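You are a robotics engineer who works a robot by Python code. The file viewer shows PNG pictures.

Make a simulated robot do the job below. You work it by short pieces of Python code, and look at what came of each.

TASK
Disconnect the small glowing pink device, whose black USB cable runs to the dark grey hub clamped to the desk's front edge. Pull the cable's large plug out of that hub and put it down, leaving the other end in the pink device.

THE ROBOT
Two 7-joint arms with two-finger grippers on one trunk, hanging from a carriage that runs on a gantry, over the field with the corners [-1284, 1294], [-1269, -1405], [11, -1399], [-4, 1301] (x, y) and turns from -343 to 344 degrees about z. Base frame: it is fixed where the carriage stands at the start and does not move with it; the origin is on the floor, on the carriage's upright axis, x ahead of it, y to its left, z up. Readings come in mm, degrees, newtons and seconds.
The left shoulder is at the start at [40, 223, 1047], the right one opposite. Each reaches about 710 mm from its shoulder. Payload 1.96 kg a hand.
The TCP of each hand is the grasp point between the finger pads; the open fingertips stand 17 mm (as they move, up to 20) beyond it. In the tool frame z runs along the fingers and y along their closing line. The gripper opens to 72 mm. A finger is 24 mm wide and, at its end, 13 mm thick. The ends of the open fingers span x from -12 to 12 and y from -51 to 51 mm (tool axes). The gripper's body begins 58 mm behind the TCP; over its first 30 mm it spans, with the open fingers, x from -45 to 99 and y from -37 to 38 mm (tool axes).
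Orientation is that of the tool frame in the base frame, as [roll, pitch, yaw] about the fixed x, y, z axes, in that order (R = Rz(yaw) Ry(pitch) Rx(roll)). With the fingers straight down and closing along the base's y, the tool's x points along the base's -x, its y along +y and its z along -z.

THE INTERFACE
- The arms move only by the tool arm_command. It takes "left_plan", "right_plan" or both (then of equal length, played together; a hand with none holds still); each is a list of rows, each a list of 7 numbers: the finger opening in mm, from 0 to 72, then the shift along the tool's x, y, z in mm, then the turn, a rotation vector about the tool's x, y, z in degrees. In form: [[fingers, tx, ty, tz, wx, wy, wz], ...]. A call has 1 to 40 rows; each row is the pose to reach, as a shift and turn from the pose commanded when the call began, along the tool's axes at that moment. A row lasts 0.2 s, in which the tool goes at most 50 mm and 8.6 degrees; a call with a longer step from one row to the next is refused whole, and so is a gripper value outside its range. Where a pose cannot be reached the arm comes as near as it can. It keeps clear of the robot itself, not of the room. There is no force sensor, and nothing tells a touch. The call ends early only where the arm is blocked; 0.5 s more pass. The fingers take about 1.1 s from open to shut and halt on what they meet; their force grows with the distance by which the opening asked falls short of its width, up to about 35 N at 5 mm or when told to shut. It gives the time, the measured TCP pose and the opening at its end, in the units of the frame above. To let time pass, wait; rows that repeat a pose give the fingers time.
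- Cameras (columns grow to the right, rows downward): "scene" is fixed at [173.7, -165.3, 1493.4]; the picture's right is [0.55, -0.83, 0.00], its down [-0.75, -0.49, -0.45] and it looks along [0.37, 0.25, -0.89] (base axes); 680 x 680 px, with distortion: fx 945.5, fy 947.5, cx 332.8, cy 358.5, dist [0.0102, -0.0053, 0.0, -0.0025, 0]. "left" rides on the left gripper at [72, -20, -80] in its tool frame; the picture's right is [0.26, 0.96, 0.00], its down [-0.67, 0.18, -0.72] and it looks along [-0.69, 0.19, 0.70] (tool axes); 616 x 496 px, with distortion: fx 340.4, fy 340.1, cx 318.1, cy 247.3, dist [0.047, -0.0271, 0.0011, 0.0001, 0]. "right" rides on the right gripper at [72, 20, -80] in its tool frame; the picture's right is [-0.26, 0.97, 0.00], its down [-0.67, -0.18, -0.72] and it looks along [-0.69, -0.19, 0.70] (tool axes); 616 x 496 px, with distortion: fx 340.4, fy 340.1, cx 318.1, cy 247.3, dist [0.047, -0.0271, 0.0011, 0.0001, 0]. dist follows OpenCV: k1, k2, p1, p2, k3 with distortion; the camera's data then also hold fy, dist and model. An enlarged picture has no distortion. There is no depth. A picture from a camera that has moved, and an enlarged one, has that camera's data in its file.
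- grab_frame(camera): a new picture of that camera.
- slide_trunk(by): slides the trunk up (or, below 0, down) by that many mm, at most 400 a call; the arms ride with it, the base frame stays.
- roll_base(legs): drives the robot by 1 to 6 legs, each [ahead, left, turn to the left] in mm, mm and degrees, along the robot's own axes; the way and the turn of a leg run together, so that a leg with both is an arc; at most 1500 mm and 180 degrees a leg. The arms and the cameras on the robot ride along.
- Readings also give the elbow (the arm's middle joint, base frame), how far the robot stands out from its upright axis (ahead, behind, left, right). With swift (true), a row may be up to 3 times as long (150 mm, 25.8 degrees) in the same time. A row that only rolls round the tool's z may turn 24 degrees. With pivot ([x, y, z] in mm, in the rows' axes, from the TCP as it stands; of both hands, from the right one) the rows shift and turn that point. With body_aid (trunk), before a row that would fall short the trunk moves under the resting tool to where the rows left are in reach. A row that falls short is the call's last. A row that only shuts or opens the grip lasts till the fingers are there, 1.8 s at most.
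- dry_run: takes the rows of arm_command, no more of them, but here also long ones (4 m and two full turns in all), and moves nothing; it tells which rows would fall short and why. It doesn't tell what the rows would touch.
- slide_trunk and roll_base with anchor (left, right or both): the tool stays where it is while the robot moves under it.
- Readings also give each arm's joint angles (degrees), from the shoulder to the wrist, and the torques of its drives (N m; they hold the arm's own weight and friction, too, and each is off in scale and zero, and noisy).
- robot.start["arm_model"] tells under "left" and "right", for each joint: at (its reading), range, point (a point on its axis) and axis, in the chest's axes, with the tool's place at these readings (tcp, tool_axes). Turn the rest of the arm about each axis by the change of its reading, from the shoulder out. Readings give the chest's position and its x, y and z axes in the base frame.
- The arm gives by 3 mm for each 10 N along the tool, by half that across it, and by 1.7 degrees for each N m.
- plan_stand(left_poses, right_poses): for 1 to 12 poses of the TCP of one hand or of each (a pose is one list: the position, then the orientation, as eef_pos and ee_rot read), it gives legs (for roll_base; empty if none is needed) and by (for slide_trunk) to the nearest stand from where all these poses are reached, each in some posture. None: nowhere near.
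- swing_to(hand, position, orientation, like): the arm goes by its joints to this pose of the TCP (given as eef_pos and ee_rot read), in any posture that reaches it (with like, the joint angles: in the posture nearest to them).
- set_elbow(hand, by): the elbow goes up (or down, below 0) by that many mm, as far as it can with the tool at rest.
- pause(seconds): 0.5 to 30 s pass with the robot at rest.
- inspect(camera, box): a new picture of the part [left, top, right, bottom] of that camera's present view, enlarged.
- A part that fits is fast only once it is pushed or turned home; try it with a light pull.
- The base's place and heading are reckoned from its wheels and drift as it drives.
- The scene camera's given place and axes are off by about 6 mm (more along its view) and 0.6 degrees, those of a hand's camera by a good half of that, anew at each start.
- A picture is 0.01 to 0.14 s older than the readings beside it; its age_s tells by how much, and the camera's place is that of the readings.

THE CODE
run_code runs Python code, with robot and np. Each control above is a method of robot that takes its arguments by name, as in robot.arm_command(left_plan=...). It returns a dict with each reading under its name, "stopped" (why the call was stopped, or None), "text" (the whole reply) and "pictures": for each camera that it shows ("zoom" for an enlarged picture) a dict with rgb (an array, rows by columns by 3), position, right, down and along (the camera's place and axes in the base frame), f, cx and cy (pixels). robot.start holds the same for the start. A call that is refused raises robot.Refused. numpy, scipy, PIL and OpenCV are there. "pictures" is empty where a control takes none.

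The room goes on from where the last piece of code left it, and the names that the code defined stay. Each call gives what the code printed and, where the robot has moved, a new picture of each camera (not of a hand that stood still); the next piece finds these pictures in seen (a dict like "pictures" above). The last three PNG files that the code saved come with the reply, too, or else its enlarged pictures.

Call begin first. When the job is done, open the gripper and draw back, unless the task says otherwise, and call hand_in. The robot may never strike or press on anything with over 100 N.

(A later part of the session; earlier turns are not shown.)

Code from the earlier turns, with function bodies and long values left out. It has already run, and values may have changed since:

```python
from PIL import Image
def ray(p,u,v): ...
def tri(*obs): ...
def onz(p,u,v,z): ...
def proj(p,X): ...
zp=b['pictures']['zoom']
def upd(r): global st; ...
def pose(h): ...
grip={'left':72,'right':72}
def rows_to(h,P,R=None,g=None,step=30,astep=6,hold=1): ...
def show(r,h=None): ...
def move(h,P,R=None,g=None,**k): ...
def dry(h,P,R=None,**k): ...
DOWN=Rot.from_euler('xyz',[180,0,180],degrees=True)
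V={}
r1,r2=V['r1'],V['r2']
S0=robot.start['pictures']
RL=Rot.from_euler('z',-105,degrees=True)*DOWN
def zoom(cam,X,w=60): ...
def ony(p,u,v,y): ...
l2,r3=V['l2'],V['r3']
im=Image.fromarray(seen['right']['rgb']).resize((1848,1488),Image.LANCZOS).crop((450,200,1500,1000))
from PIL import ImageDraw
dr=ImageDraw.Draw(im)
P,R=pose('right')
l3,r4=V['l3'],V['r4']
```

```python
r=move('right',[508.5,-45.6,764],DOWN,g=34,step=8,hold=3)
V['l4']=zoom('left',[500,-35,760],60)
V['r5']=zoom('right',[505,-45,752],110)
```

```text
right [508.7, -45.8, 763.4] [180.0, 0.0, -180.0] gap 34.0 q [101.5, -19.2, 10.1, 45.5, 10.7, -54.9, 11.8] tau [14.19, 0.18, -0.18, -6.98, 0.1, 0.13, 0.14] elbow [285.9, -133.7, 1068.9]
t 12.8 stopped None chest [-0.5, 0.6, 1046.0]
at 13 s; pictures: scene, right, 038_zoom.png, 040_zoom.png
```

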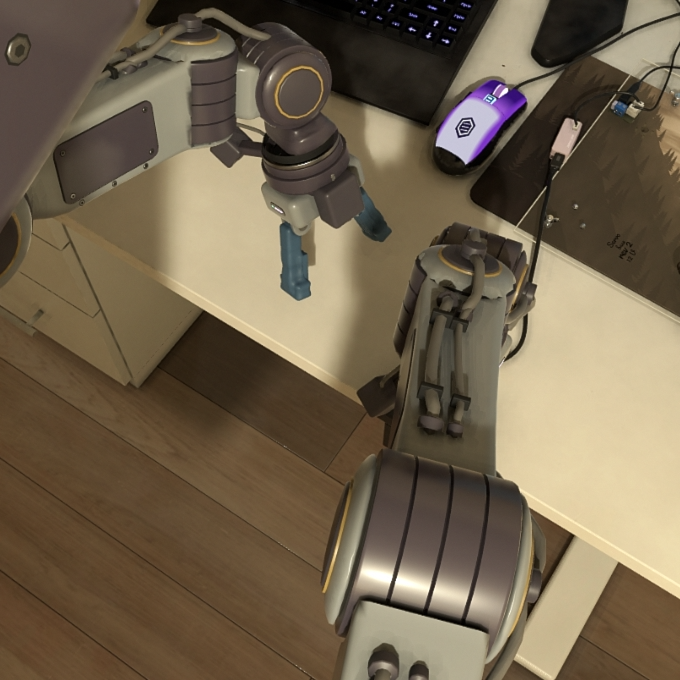

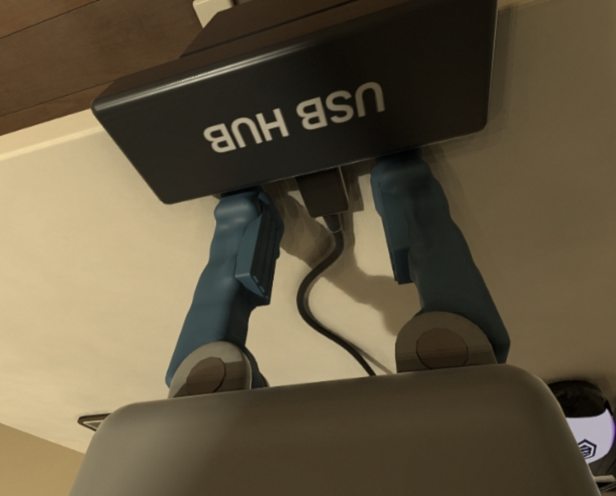

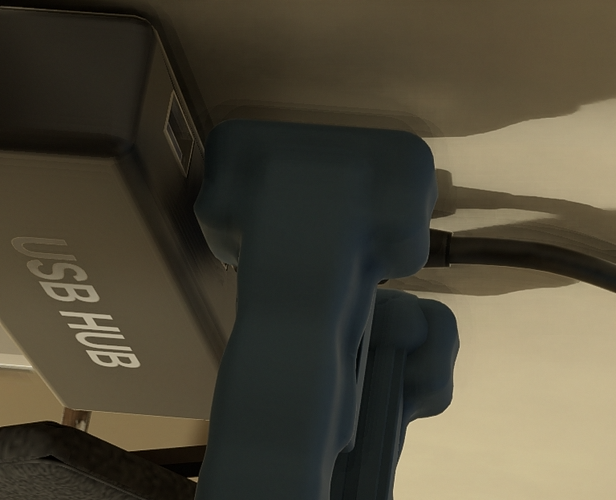

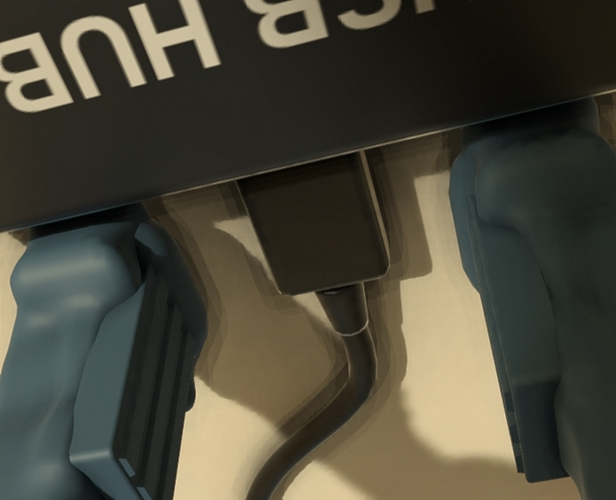

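```python
l4,r5=V['l4'],V['r5']
for y in (-11,-14): print(y,'tip',ony(l4,225,122,y),ony(l4,410,131,y),'side',ony(l4,194,215,y))
for y in (1,4): print(y,'hub top',ony(l4,125,155,y),'bottom',ony(l4,145,17,y), ony(l4,20,7,y))
for z in (748,752): print(z,onz(r5,388,270,z),onz(r5,282,292,z))
im=np.clip((l4['rgb']/255.)**0.55*255,0,255).astype(np.uint8)
Image.fromarray(im).rotate(180).resize((1232,1000),Image.LANCZOS).save('l4.png')
```

```text
-11 tip [490.9 -11.  752.5] [515.4 -11.  751.8] side [489.2 -11.  766.3]
-14 tip [490.1 -14.  750.9] [515.  -14.  750.2] side [488.3 -14.  764.9]
1 hub top [482.6   1.  764.4] bottom [481.5   1.  744.5] [465.1   1.  744.3]
4 hub top [483.6   4.  765.9] bottom [482.5   4.  746.3] [466.4   4.  746.1]
748 [513.4 -37.  748. ] [513.4 -51.  748. ]
752 [510.1 -36.6 752. ] [510.2 -50.  752. ]
at 13 s; pictures: l4.png
```

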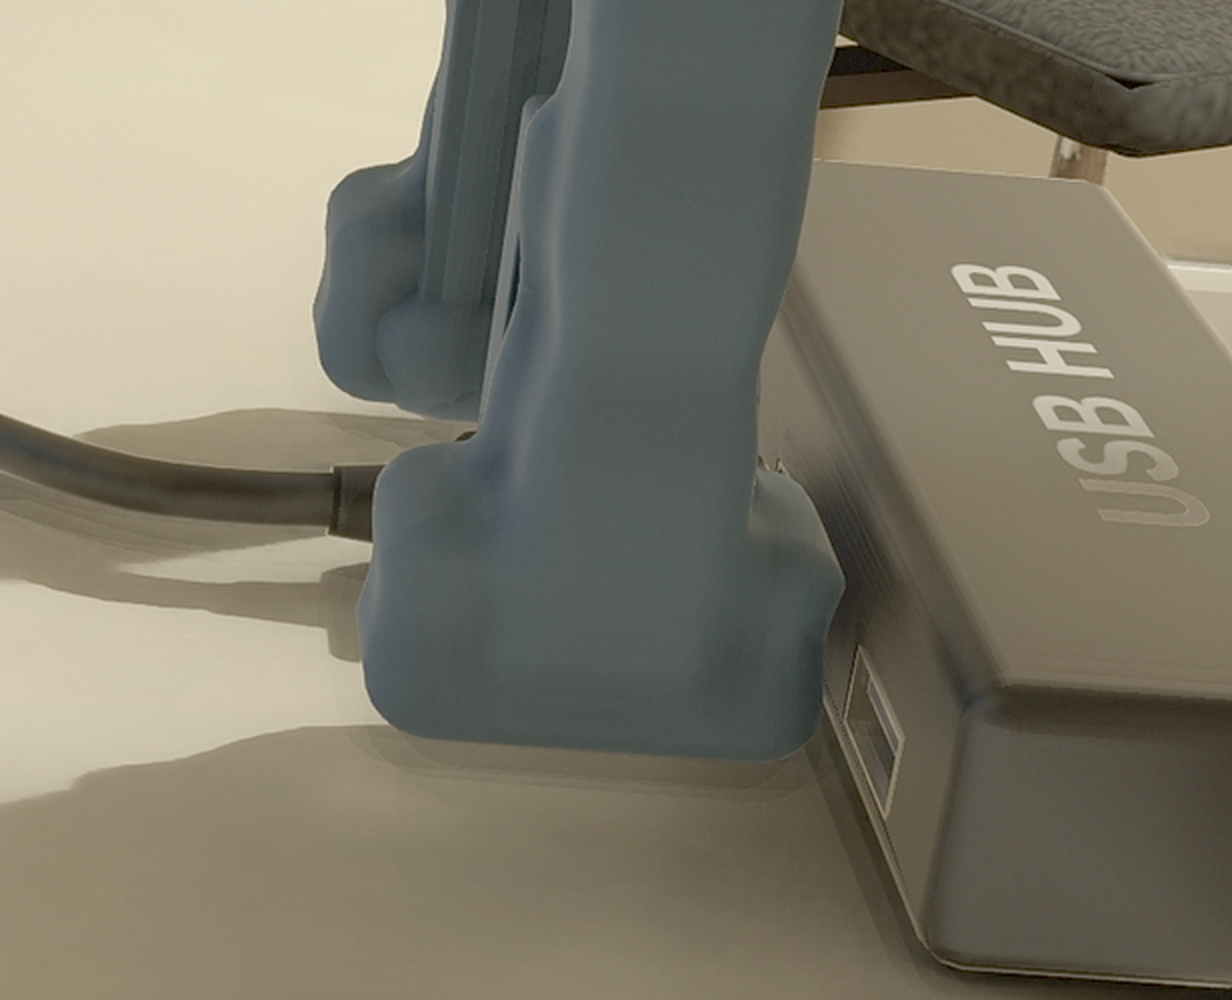

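```python
r=move('right',[507.8,-45.6,759.8],DOWN,g=34,hold=2)
r=upd(robot.arm_command(right_plan=[[22,0,0,0,0,0,0]]*3)); show(r,'right')
V['r6']=zoom('right',[505,-45,752],110)
V['l5']=zoom('left',[500,-35,760],60)
```

```text
right [507.8, -45.9, 760.5] [180.0, 0.0, -180.0] gap 34.0 q [101.2, -19.2, 10.1, 45.7, 10.8, -54.4, 11.9] tau [13.78, 0.27, -0.58, -7.63, 0.02, 0.16, 0.12] elbow [283.0, -134.0, 1067.2]
t 13.5 stopped None chest [-0.5, 0.6, 1046.0]
right [507.9, -45.9, 760.5] [180.0, 0.0, -180.0] gap 22.1 q [101.1, -19.2, 10.1, 45.7, 10.8, -54.4, 11.9] tau [14.15, 0.62, -0.23, -7.24, 0.09, 0.07, 0.16] elbow [283.0, -134.0, 1067.2]
t 14.7 stopped None chest [-0.5, 0.6, 1046.0]
at 15 s; pictures: scene, right, 045_zoom.png, 047_zoom.png
```

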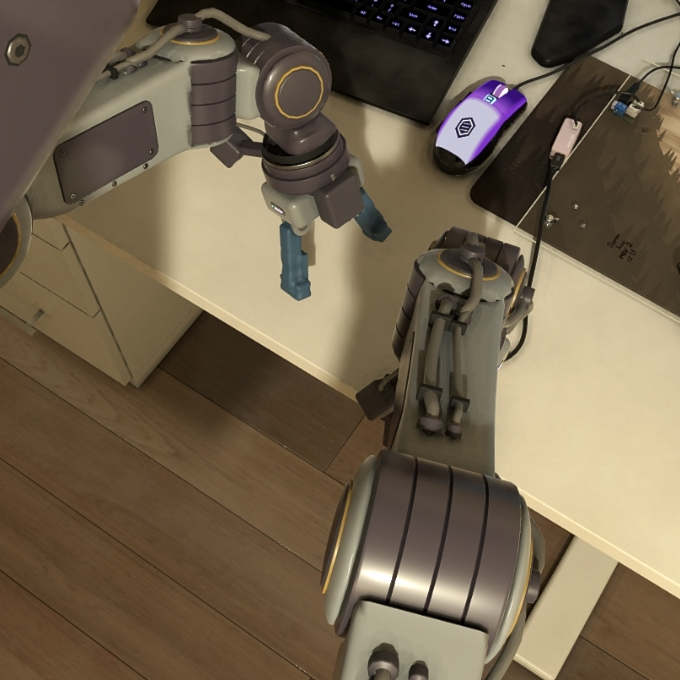

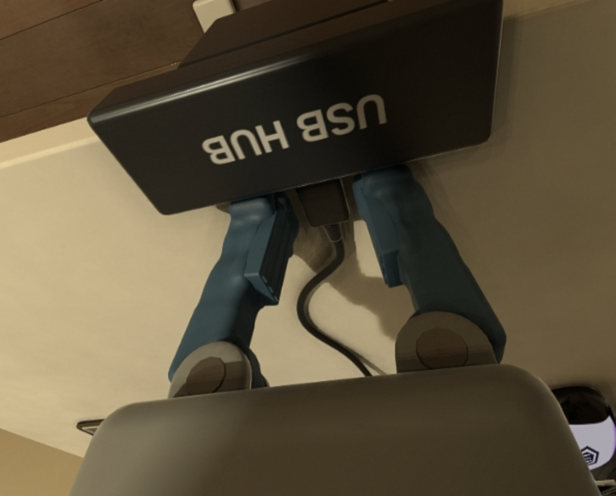

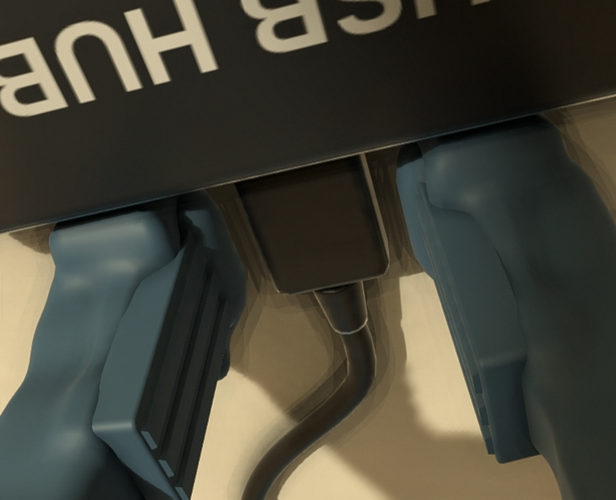

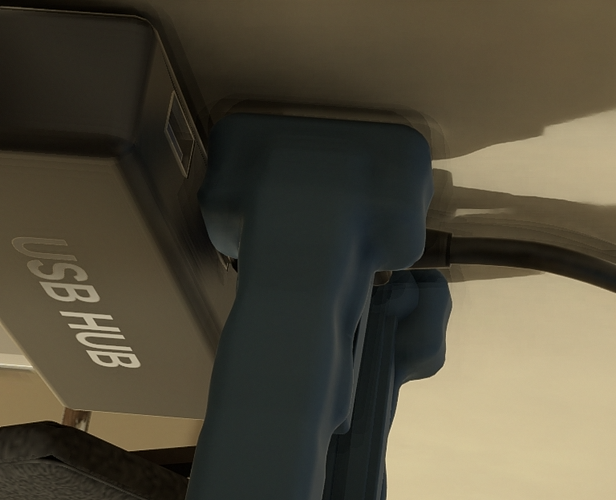

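```python
r=upd(robot.arm_command(right_plan=[[16,0,0,0,0,0,0]]*2+[[0,0,0,0,0,0,0]]*4)); show(r,'right'); grip['right']=0
V['r7']=zoom('right',[505,-45,752],110)
V['l6']=zoom('left',[500,-35,760],60)
```

```text
right [507.9, -45.9, 760.3] [180.0, 0.0, -180.0] gap 15.5 q [101.1, -19.2, 10.1, 45.7, 10.8, -54.4, 11.9] tau [14.44, 0.58, -0.16, -7.4, 0.08, 0.02, 0.14] elbow [283.0, -134.0, 1067.2]
t 16.7 stopped None chest [-0.5, 0.6, 1046.0]
at 17 s; pictures: scene, right, 051_zoom.png, 053_zoom.png
```

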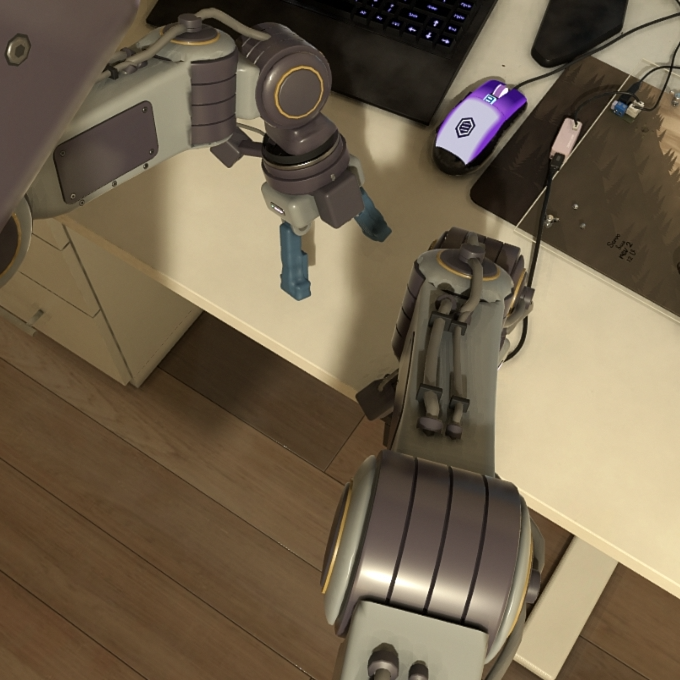

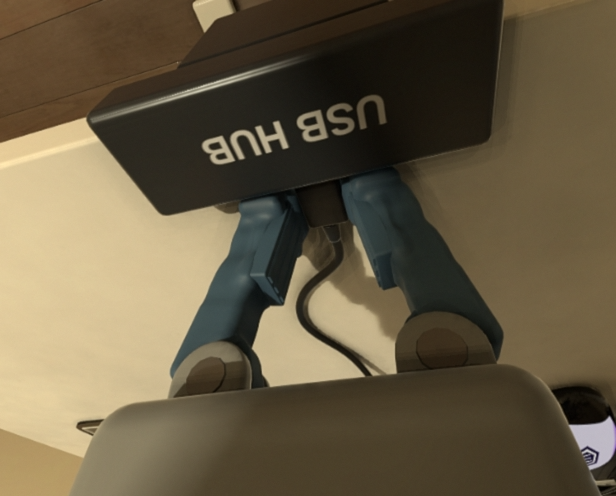

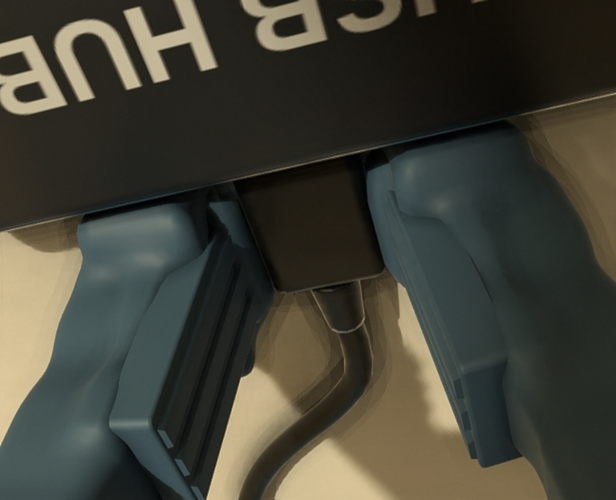

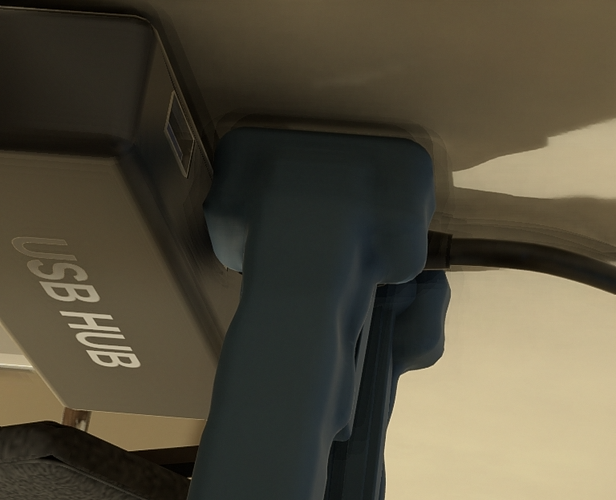

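```python
r=upd(robot.arm_command(right_plan=[[0,-1.0*i,0,0,0,0,0] for i in range(1,11)]+[[0,-10,0,0,0,0,0]])); show(r,'right')
V['r8']=zoom('right',[510,-45,752],110)
V['l7']=zoom('left',[505,-35,760],60)
```

```text
right [517.2, -46.1, 758.0] [180.0, 0.0, 179.9] gap 15.5 q [97.5, -19.7, 8.0, 38.5, 10.3, -58.2, 11.6] tau [14.2, -0.58, -0.18, -6.74, 0.03, 0.09, 0.12] elbow [286.7, -131.7, 1050.5]
t 19.4 stopped None chest [-0.3, 0.6, 1046.0]
at 19 s; pictures: scene, right, 057_zoom.png, 059_zoom.png
```

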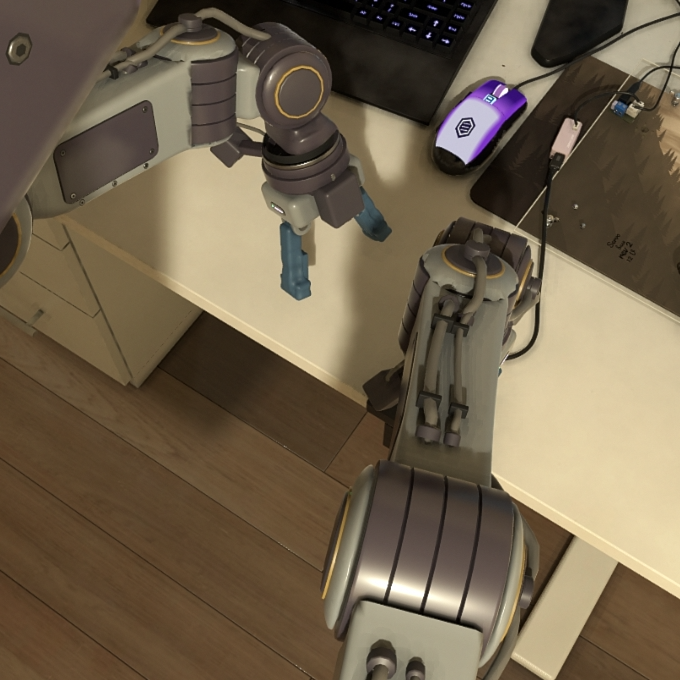

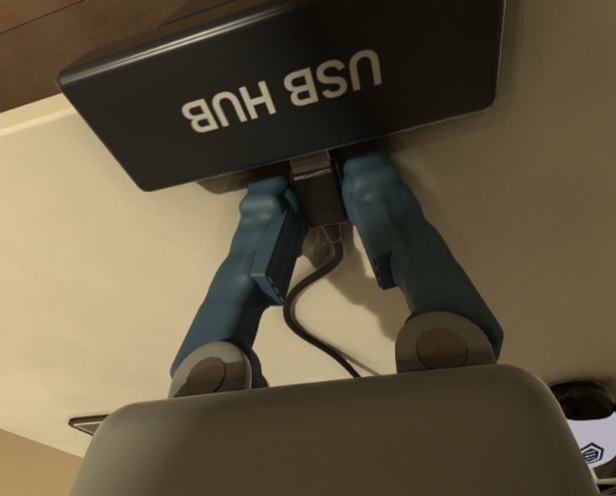

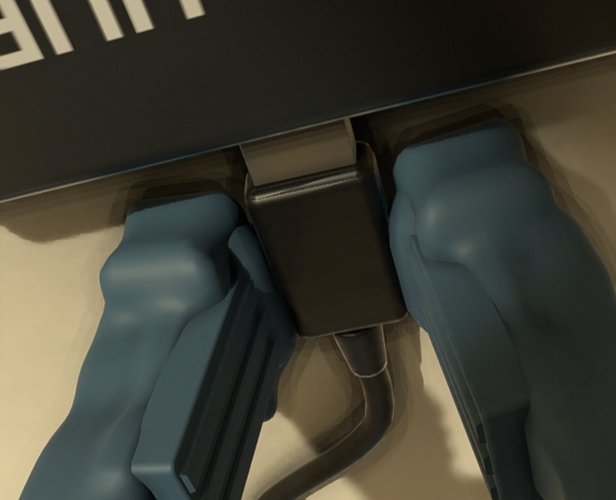

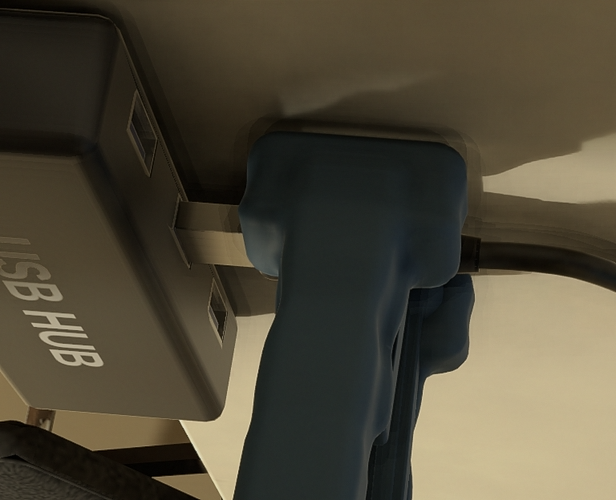

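```python
r=upd(robot.arm_command(right_plan=[[0,-1.6*i,0,-min(2,0.5*i),0,0,0] for i in range(1,11)]+[[0,-16,0,-2,0,0,0]])); show(r,'right')
V['r9']=zoom('right',[520,-45,752],130)
V['l8']=zoom('left',[520,-35,760],80)
V['s2']=robot.inspect(camera='scene',box=[500,60,680,240])['pictures']['zoom']
```

```text
right [533.3, -45.4, 762.2] [180.0, 0.0, -180.0] gap 15.5 q [87.0, -20.2, 1.4, 17.9, 6.8, -69.1, 13.6] tau [14.35, -0.81, -0.99, -8.5, -0.02, 0.05, 0.18] elbow [281.1, -132.3, 1005.4]
t 21.7 stopped None chest [-0.6, 0.6, 1046.0]
at 22 s; pictures: scene, right, 063_zoom.png, 065_zoom.png, 066_zoom.png
```

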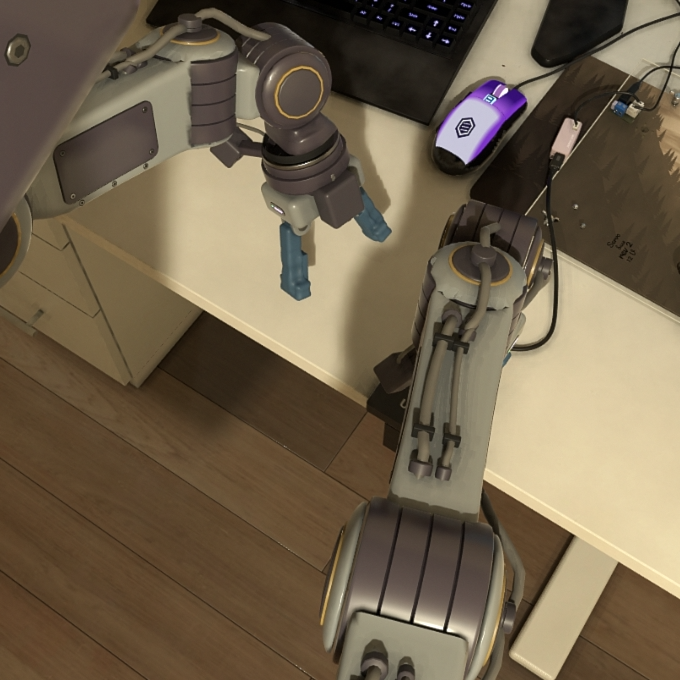

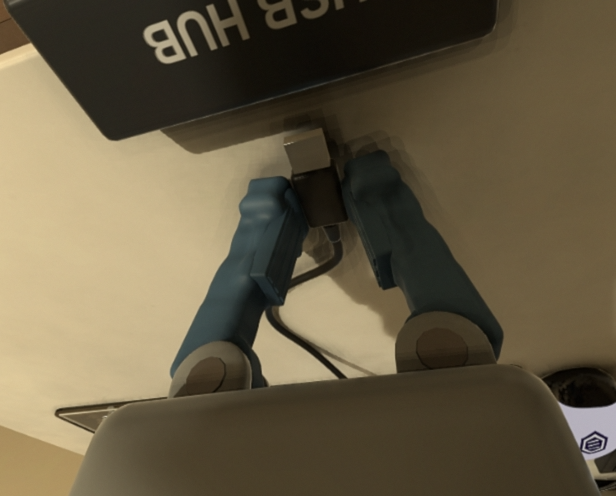

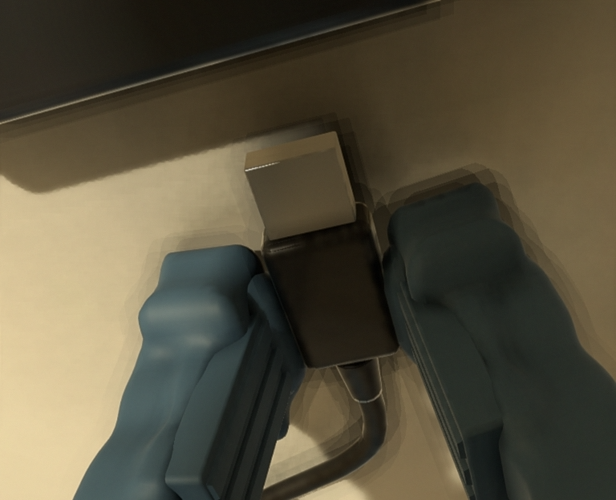

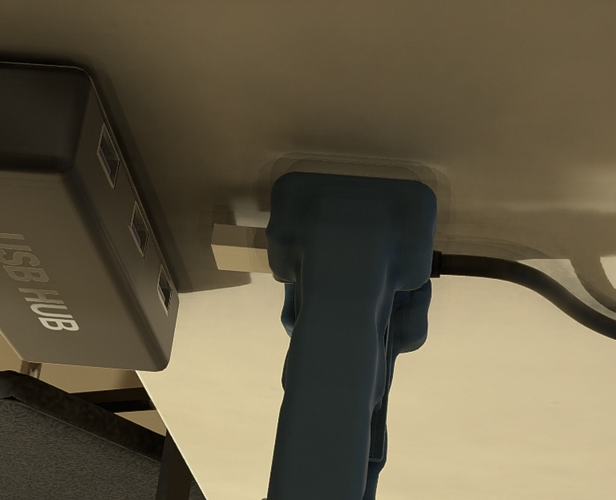

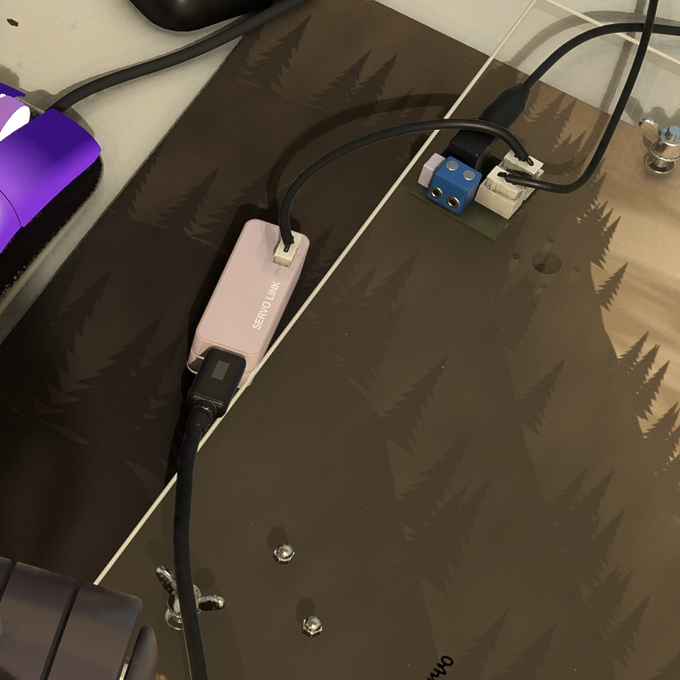

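```python
r=move('right',[534,-52,771],DOWN,step=4)
r=upd(robot.slide_trunk(by=-60,anchor='both')); show(r)
dry('right',[553,-80,757],DOWN)
```

```text
right [534.7, -52.3, 771.7] [180.0, 0.0, -180.0] gap 15.5 q [91.9, -19.4, 4.0, 25.2, 8.5, -66.3, 11.6] tau [15.21, -0.15, -0.38, -7.67, 0.17, 0.06, 0.11] elbow [287.6, -133.2, 1025.7]
t 22.8 stopped None chest [-0.5, 0.6, 1046.0]
left [540.4, 94.7, 809.6] [179.7, 20.1, 74.9] gap 71.8 q [105.1, -0.8, 13.7, 35.2, -22.7, -72.4, -78.7] tau [13.17, 1.25, 2.09, -7.18, -0.3, 0.02, -0.16] elbow [293.7, 210.5, 1027.3]
right [534.5, -52.0, 771.7] [180.0, 0.0, 179.9] gap 15.5 q [104.5, -18.6, 8.5, 35.8, 9.7, -67.6, 11.0] tau [14.42, 1.67, -0.9, -8.51, -0.02, 0.02, 0.18] elbow [284.9, -136.2, 1019.0]
t 24.3 stopped None chest [-0.4, 0.2, 986.3]
every row is in reach
at 24 s; pictures: scene, right
```

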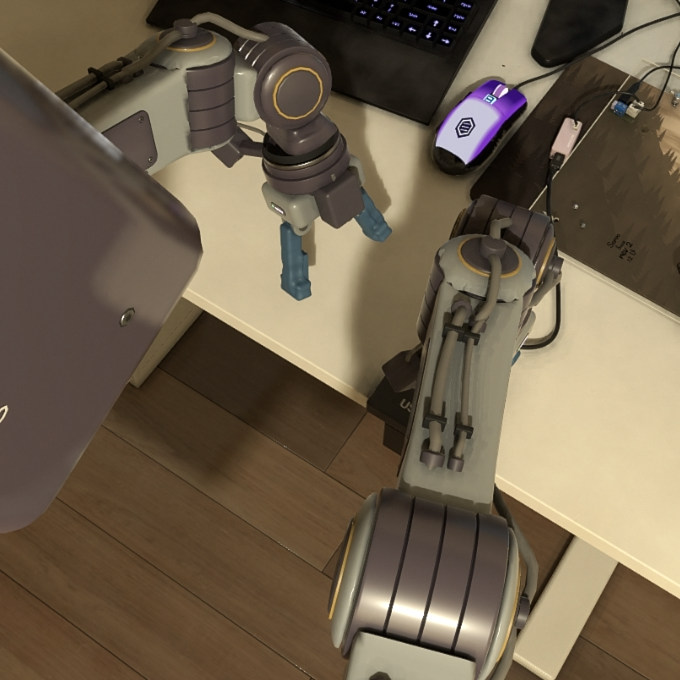

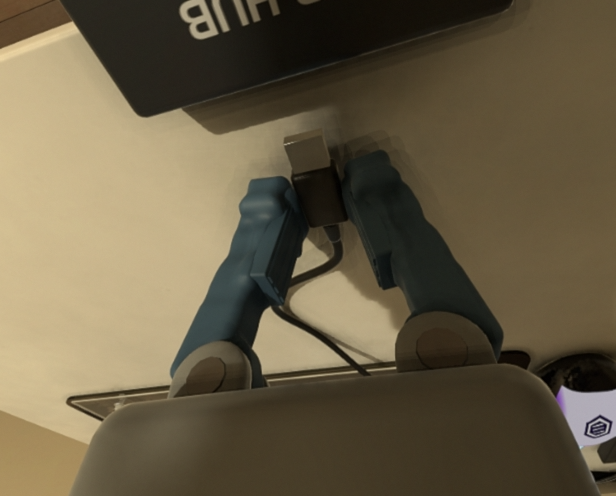

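```python
if r['stopped'] is None and r['right_finger_gap']>12:
    r=move('right',[552,-78,768],DOWN,step=4)
    V['r10']=zoom('right',[550,-78,752],150)
    V['l9']=zoom('left',[535,-70,755],80)
    V['s3']=robot.inspect(camera='scene',box=[460,80,680,300])['pictures']['zoom']
```

```text
right [551.7, -79.3, 767.4] [180.0, 0.0, 179.9] gap 15.5 q [97.5, -16.0, 4.0, 23.8, 6.7, -73.3, 9.9] tau [15.66, 0.42, -0.47, -7.96, 0.05, 0.18, 0.11] elbow [288.3, -149.9, 991.7]
t 26.5 stopped None chest [-0.3, 0.2, 986.6]
at 26 s; pictures: scene, right, 074_zoom.png, 076_zoom.png, 077_zoom.png
```

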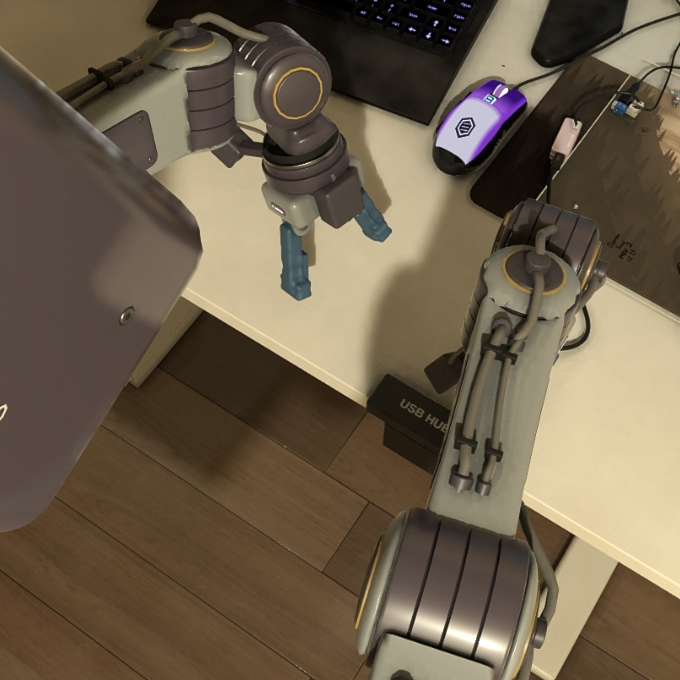

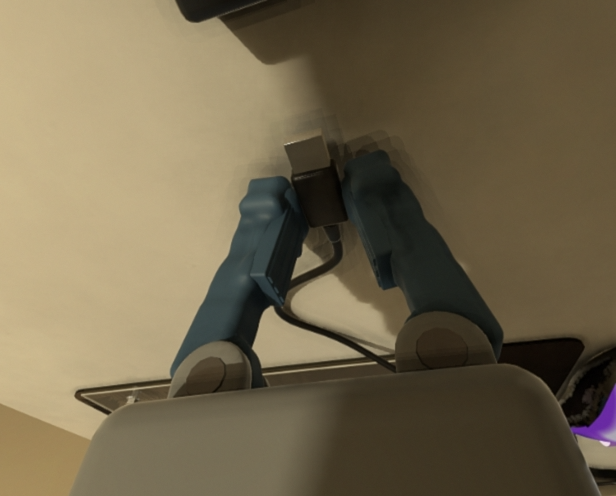

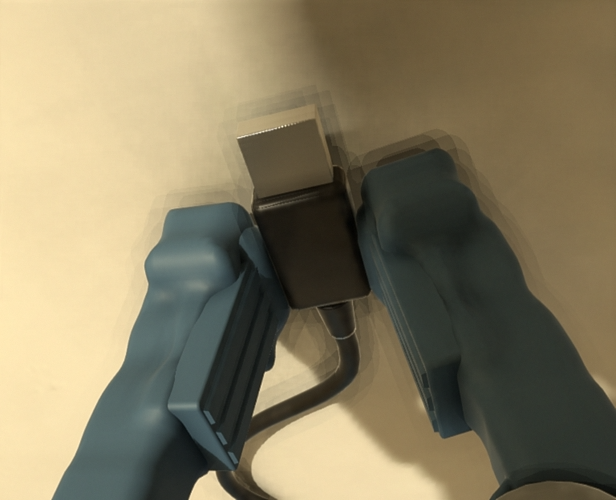

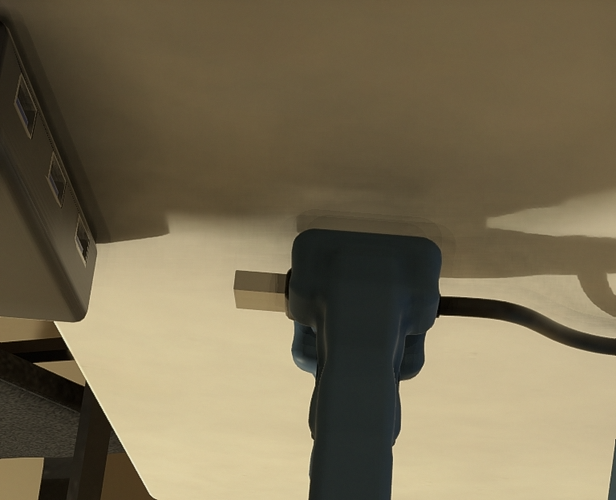

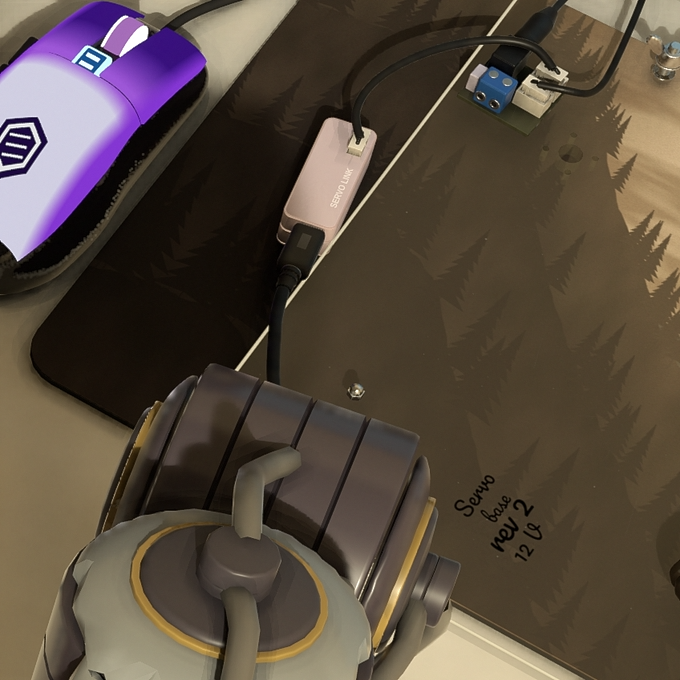

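```python
r=move('right',[552,-79,757.3],DOWN,step=2,hold=2)
V['l10']=zoom('left',[535,-70,752],70)
r=upd(robot.arm_command(right_plan=[[g,0,0,0,0,0,0] for g in (12,12,16,16,19,19,22,22,26,26,30,30)])); show(r,'right'); grip['right']=30
V['r11']=zoom('right',[550,-78,748],150)
V['l11']=zoom('left',[535,-70,752],70)
```

```text
right [551.7, -78.4, 759.7] [180.0, 0.0, 179.9] gap 15.5 q [95.2, -16.2, 3.2, 21.2, 6.2, -73.7, 10.3] tau [12.73, -0.43, -0.88, -6.75, 0.13, 0.44, 0.14] elbow [289.8, -149.0, 983.4]
t 28.1 stopped None chest [-0.3, 0.1, 986.7]
right [553.3, -80.8, 761.5] [-180.0, -0.1, -179.5] gap 28.8 q [94.8, -16.0, 2.8, 20.3, 5.8, -74.3, 10.1] tau [12.07, -4.17, 1.33, -5.95, -0.77, 0.7, 0.14] elbow [292.8, -150.6, 980.2]
t 31.3 stopped None chest [0.3, -0.4, 987.2]
at 31 s; pictures: scene, right, 081_zoom.png, 084_zoom.png, 086_zoom.png
```

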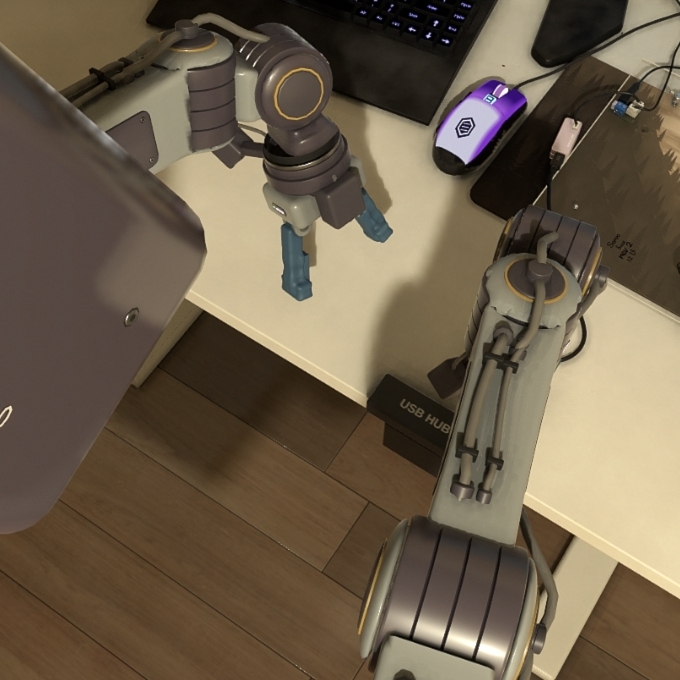

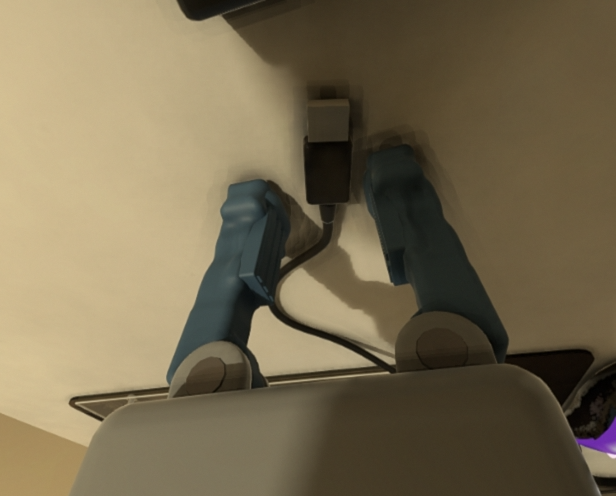

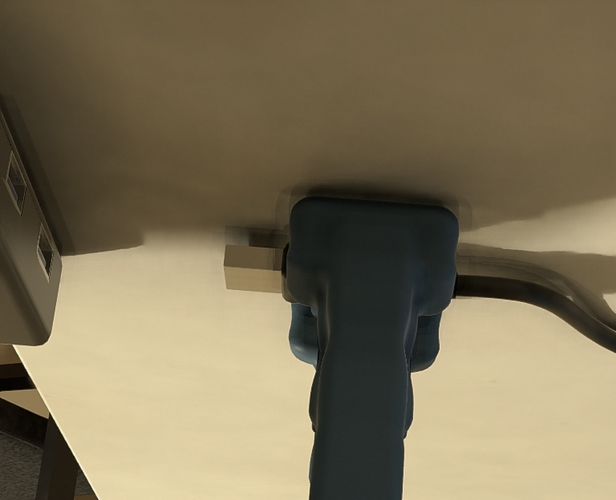

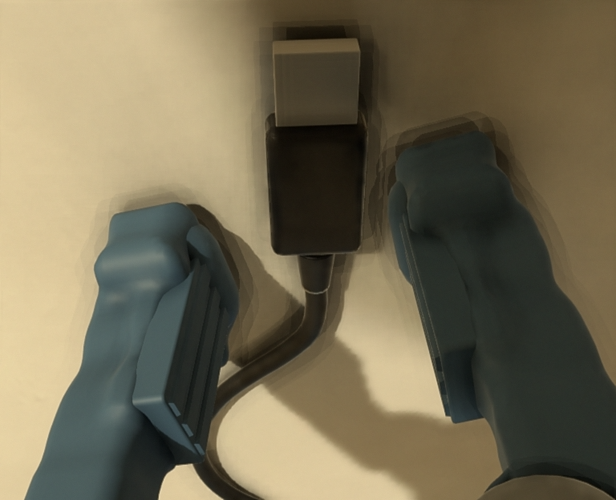

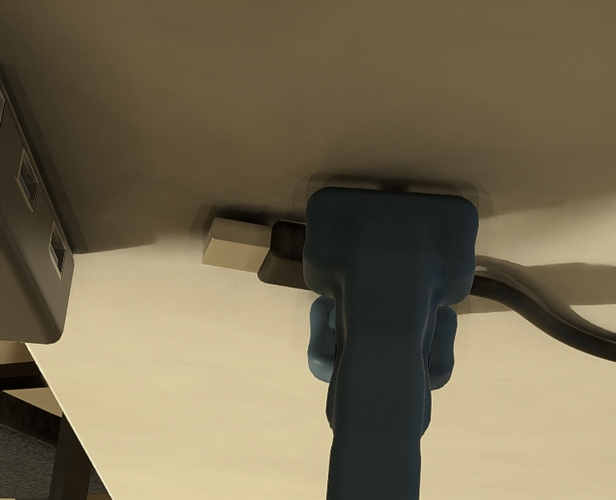

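```python
r=upd(robot.arm_command(right_plan=[[30,0,0,-z,0,0,0] for z in (3,6,10,15,22,30,40,55,70,70)])); show(r,'right')
V['l12']=zoom('left',[535,-70,752],90)
```

```text
right [550.7, -76.4, 827.6] [-180.0, 0.0, -179.5] gap 29.7 q [105.4, -15.9, 5.6, 26.1, 6.7, -78.6, 9.7] tau [15.44, 1.4, -0.54, -8.17, 0.07, -0.01, 0.15] elbow [289.0, -149.0, 1026.5]
t 33.6 stopped None chest [-0.7, 0.2, 986.8]
at 34 s; pictures: scene, right, 090_zoom.png
```

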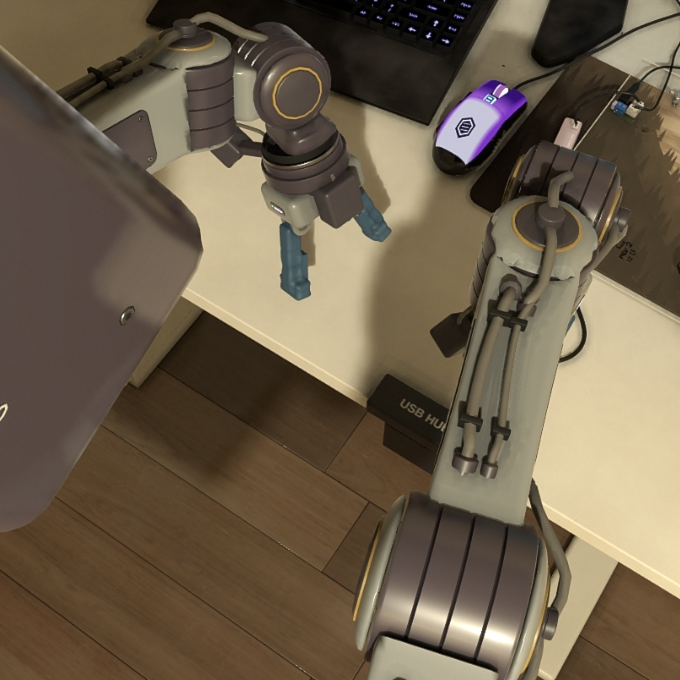

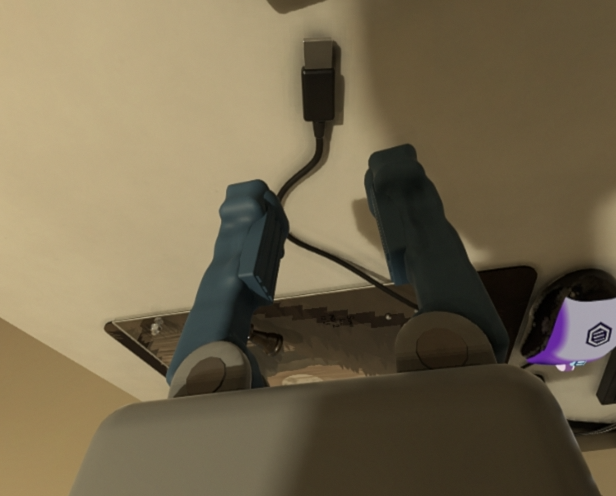

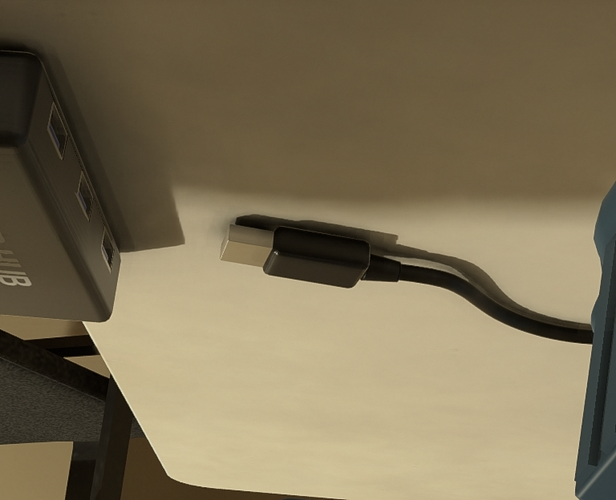

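```python
r=move('right',[520,-110,880],DOWN,g=72)
r=move('right',[380,-220,920],DOWN)
r=move('left',[510,130,900],RL)
r=move('left',[400,130,930],DOWN)
r=upd(robot.slide_trunk(by=60))
r=upd(robot.pause(seconds=4)); show(r)
V['s4']=robot.inspect(camera='scene',box=[350,240,620,510])['pictures']['zoom']
V['s5']=robot.inspect(camera='scene',box=[500,60,680,240])['pictures']['zoom']
now=robot.grab_frame(camera='scene')['pictures']['scene']['rgb']
Image.fromarray(np.hstack([S0['scene']['rgb'],now])).save('cmp.png')
Image.fromarray(np.hstack([zp['rgb'],V['s5']['rgb']])).save('cmp2.png')
Image.fromarray(V['s4']['rgb']).save('s4.png')
```

```text
right [520.5, -110.5, 879.6] [-180.0, 0.1, -179.9] gap 71.8 q [126.8, -10.1, 11.2, 56.0, 8.9, -69.8, 6.2] tau [13.51, 1.38, -0.8, -8.45, 0.1, 0.02, 0.16] elbow [262.7, -172.3, 1117.1]
t 34.7 stopped None chest [-0.7, 0.4, 986.8]
right [380.2, -220.5, 919.3] [-179.9, 0.1, 179.7] gap 71.8 q [162.8, 5.1, 6.7, 108.7, 11.8, -54.1, -4.2] tau [8.14, -2.04, 0.13, -7.54, 0.19, 0.0, 0.13] elbow [145.5, -242.6, 1226.8]
t 36.7 stopped None chest [-0.7, 0.3, 986.8]
left [512.0, 129.3, 898.4] [-179.8, -0.1, 75.0] gap 71.8 q [130.5, -10.1, -2.7, 58.4, -25.8, -70.2, -74.5] tau [11.31, 2.0, 0.24, -6.96, 0.09, -0.02, -0.13] elbow [250.8, 178.6, 1132.4]
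t 38.2 stopped None chest [-0.8, 0.2, 986.8]
left [398.3, 130.6, 930.5] [-179.9, 0.5, 179.6] gap 71.8 q [158.5, -1.9, 18.3, 99.7, 9.5, -58.5, 9.2] tau [8.02, 2.52, 0.83, -6.7, 0.02, -0.05, -0.11] elbow [161.5, 205.3, 1216.8]
t 42.2 stopped None chest [-0.8, 0.2, 986.8]
left [398.0, 129.8, 990.4] [-179.9, 0.4, 179.5] gap 71.8 q [158.5, -1.2, 19.3, 99.4, 11.4, -58.9, 8.1] tau [8.39, 2.04, 0.97, -6.51, -0.05, -0.04, -0.11] elbow [159.6, 208.0, 1280.4]
right [380.9, -219.8, 979.3] [-179.9, 0.0, 179.7] gap 71.8 q [163.0, 5.1, 6.9, 108.4, 12.2, -54.6, -4.4] tau [8.53, -1.39, 0.31, -7.33, 0.11, 0.07, 0.15] elbow [143.4, -242.9, 1288.9]
t 47.6 stopped None chest [0.3, 0.6, 1044.4]
at 48 s; pictures: scene, right, left, cmp.png, cmp2.png, s4.png
```

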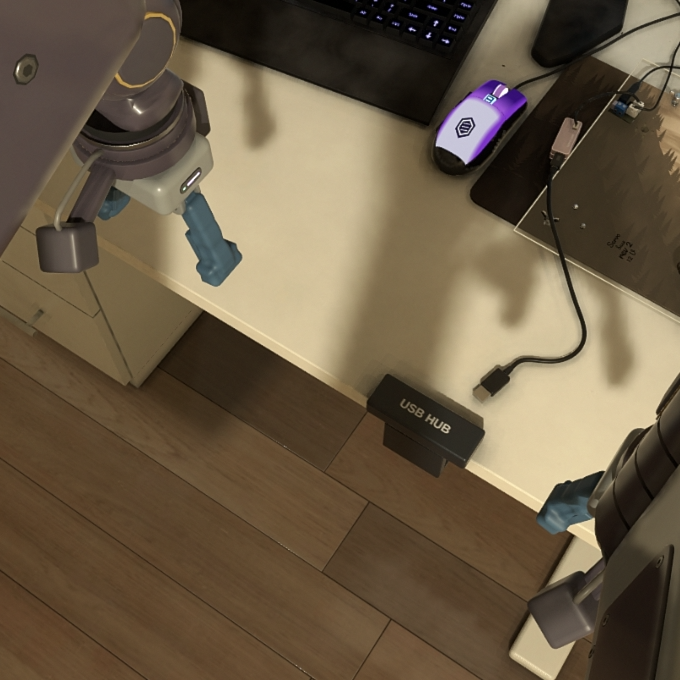

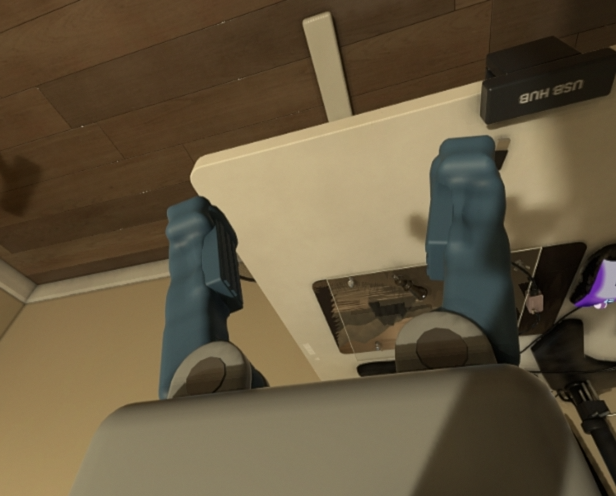

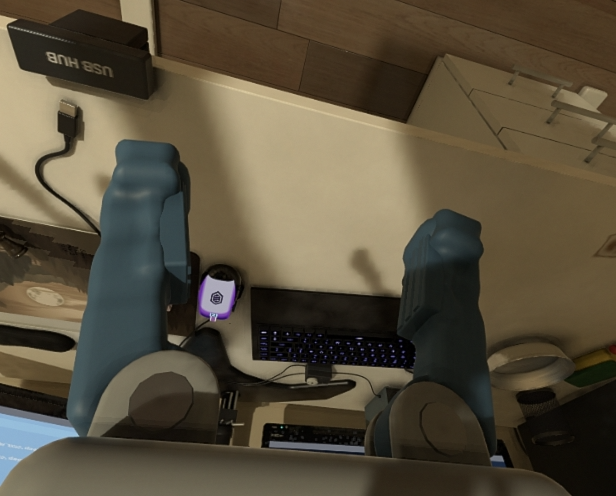

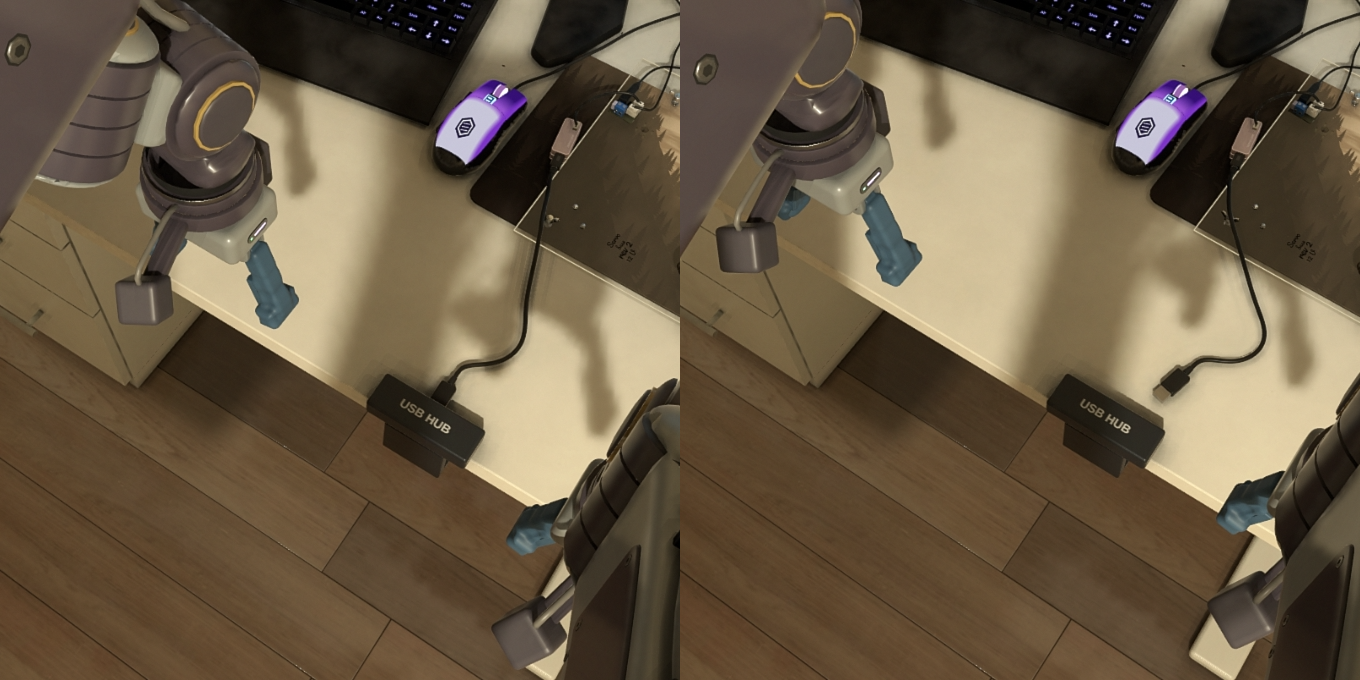

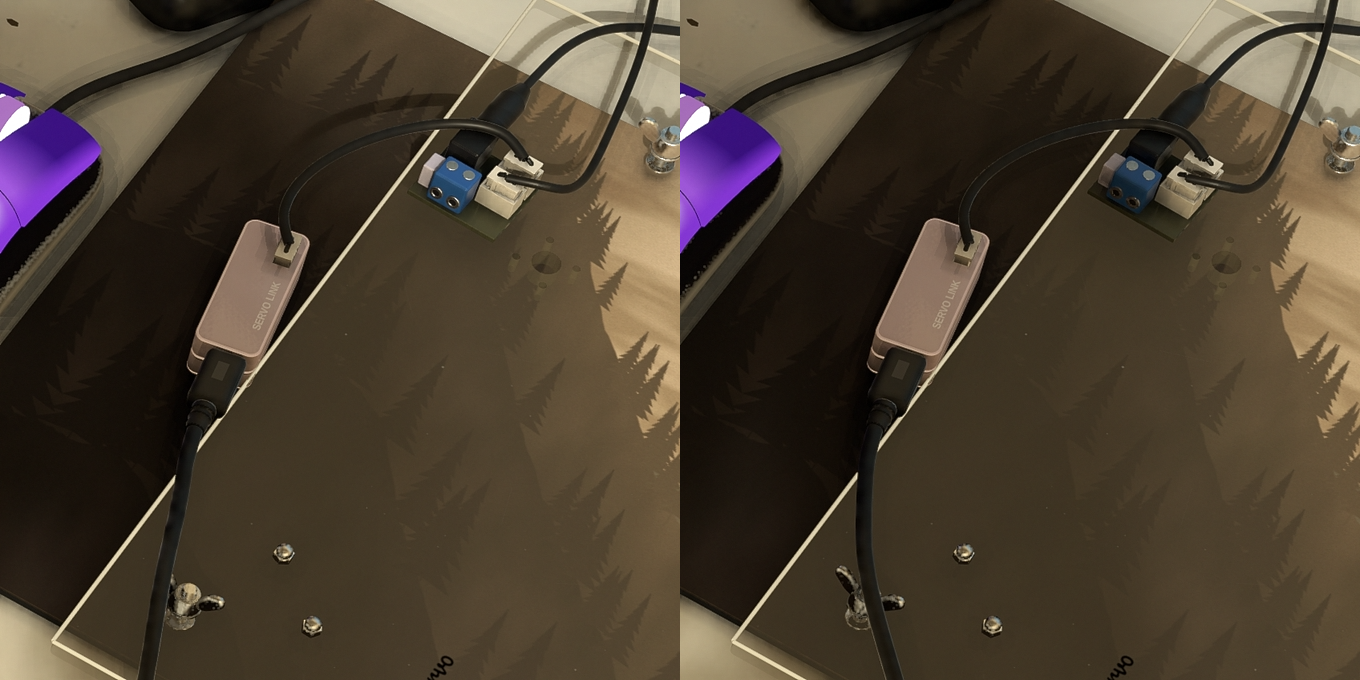

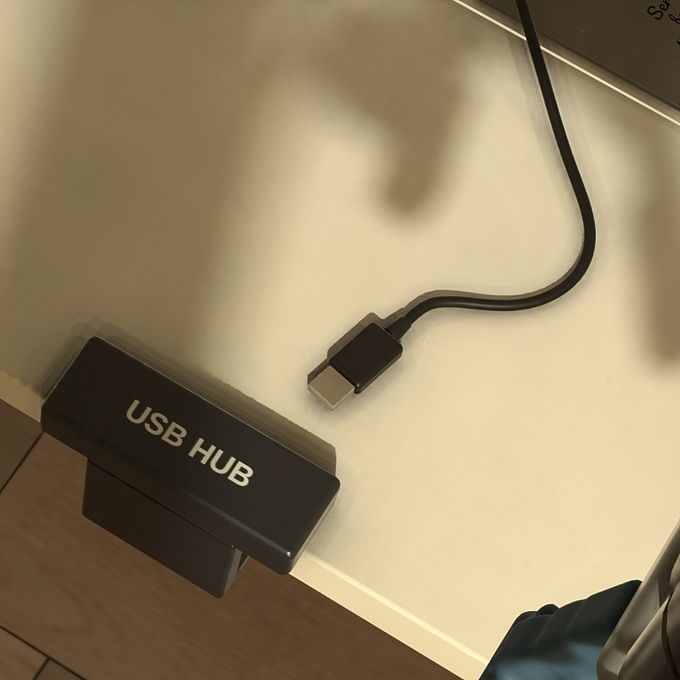

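Request:
hand_in()

```text
Handed in.
```

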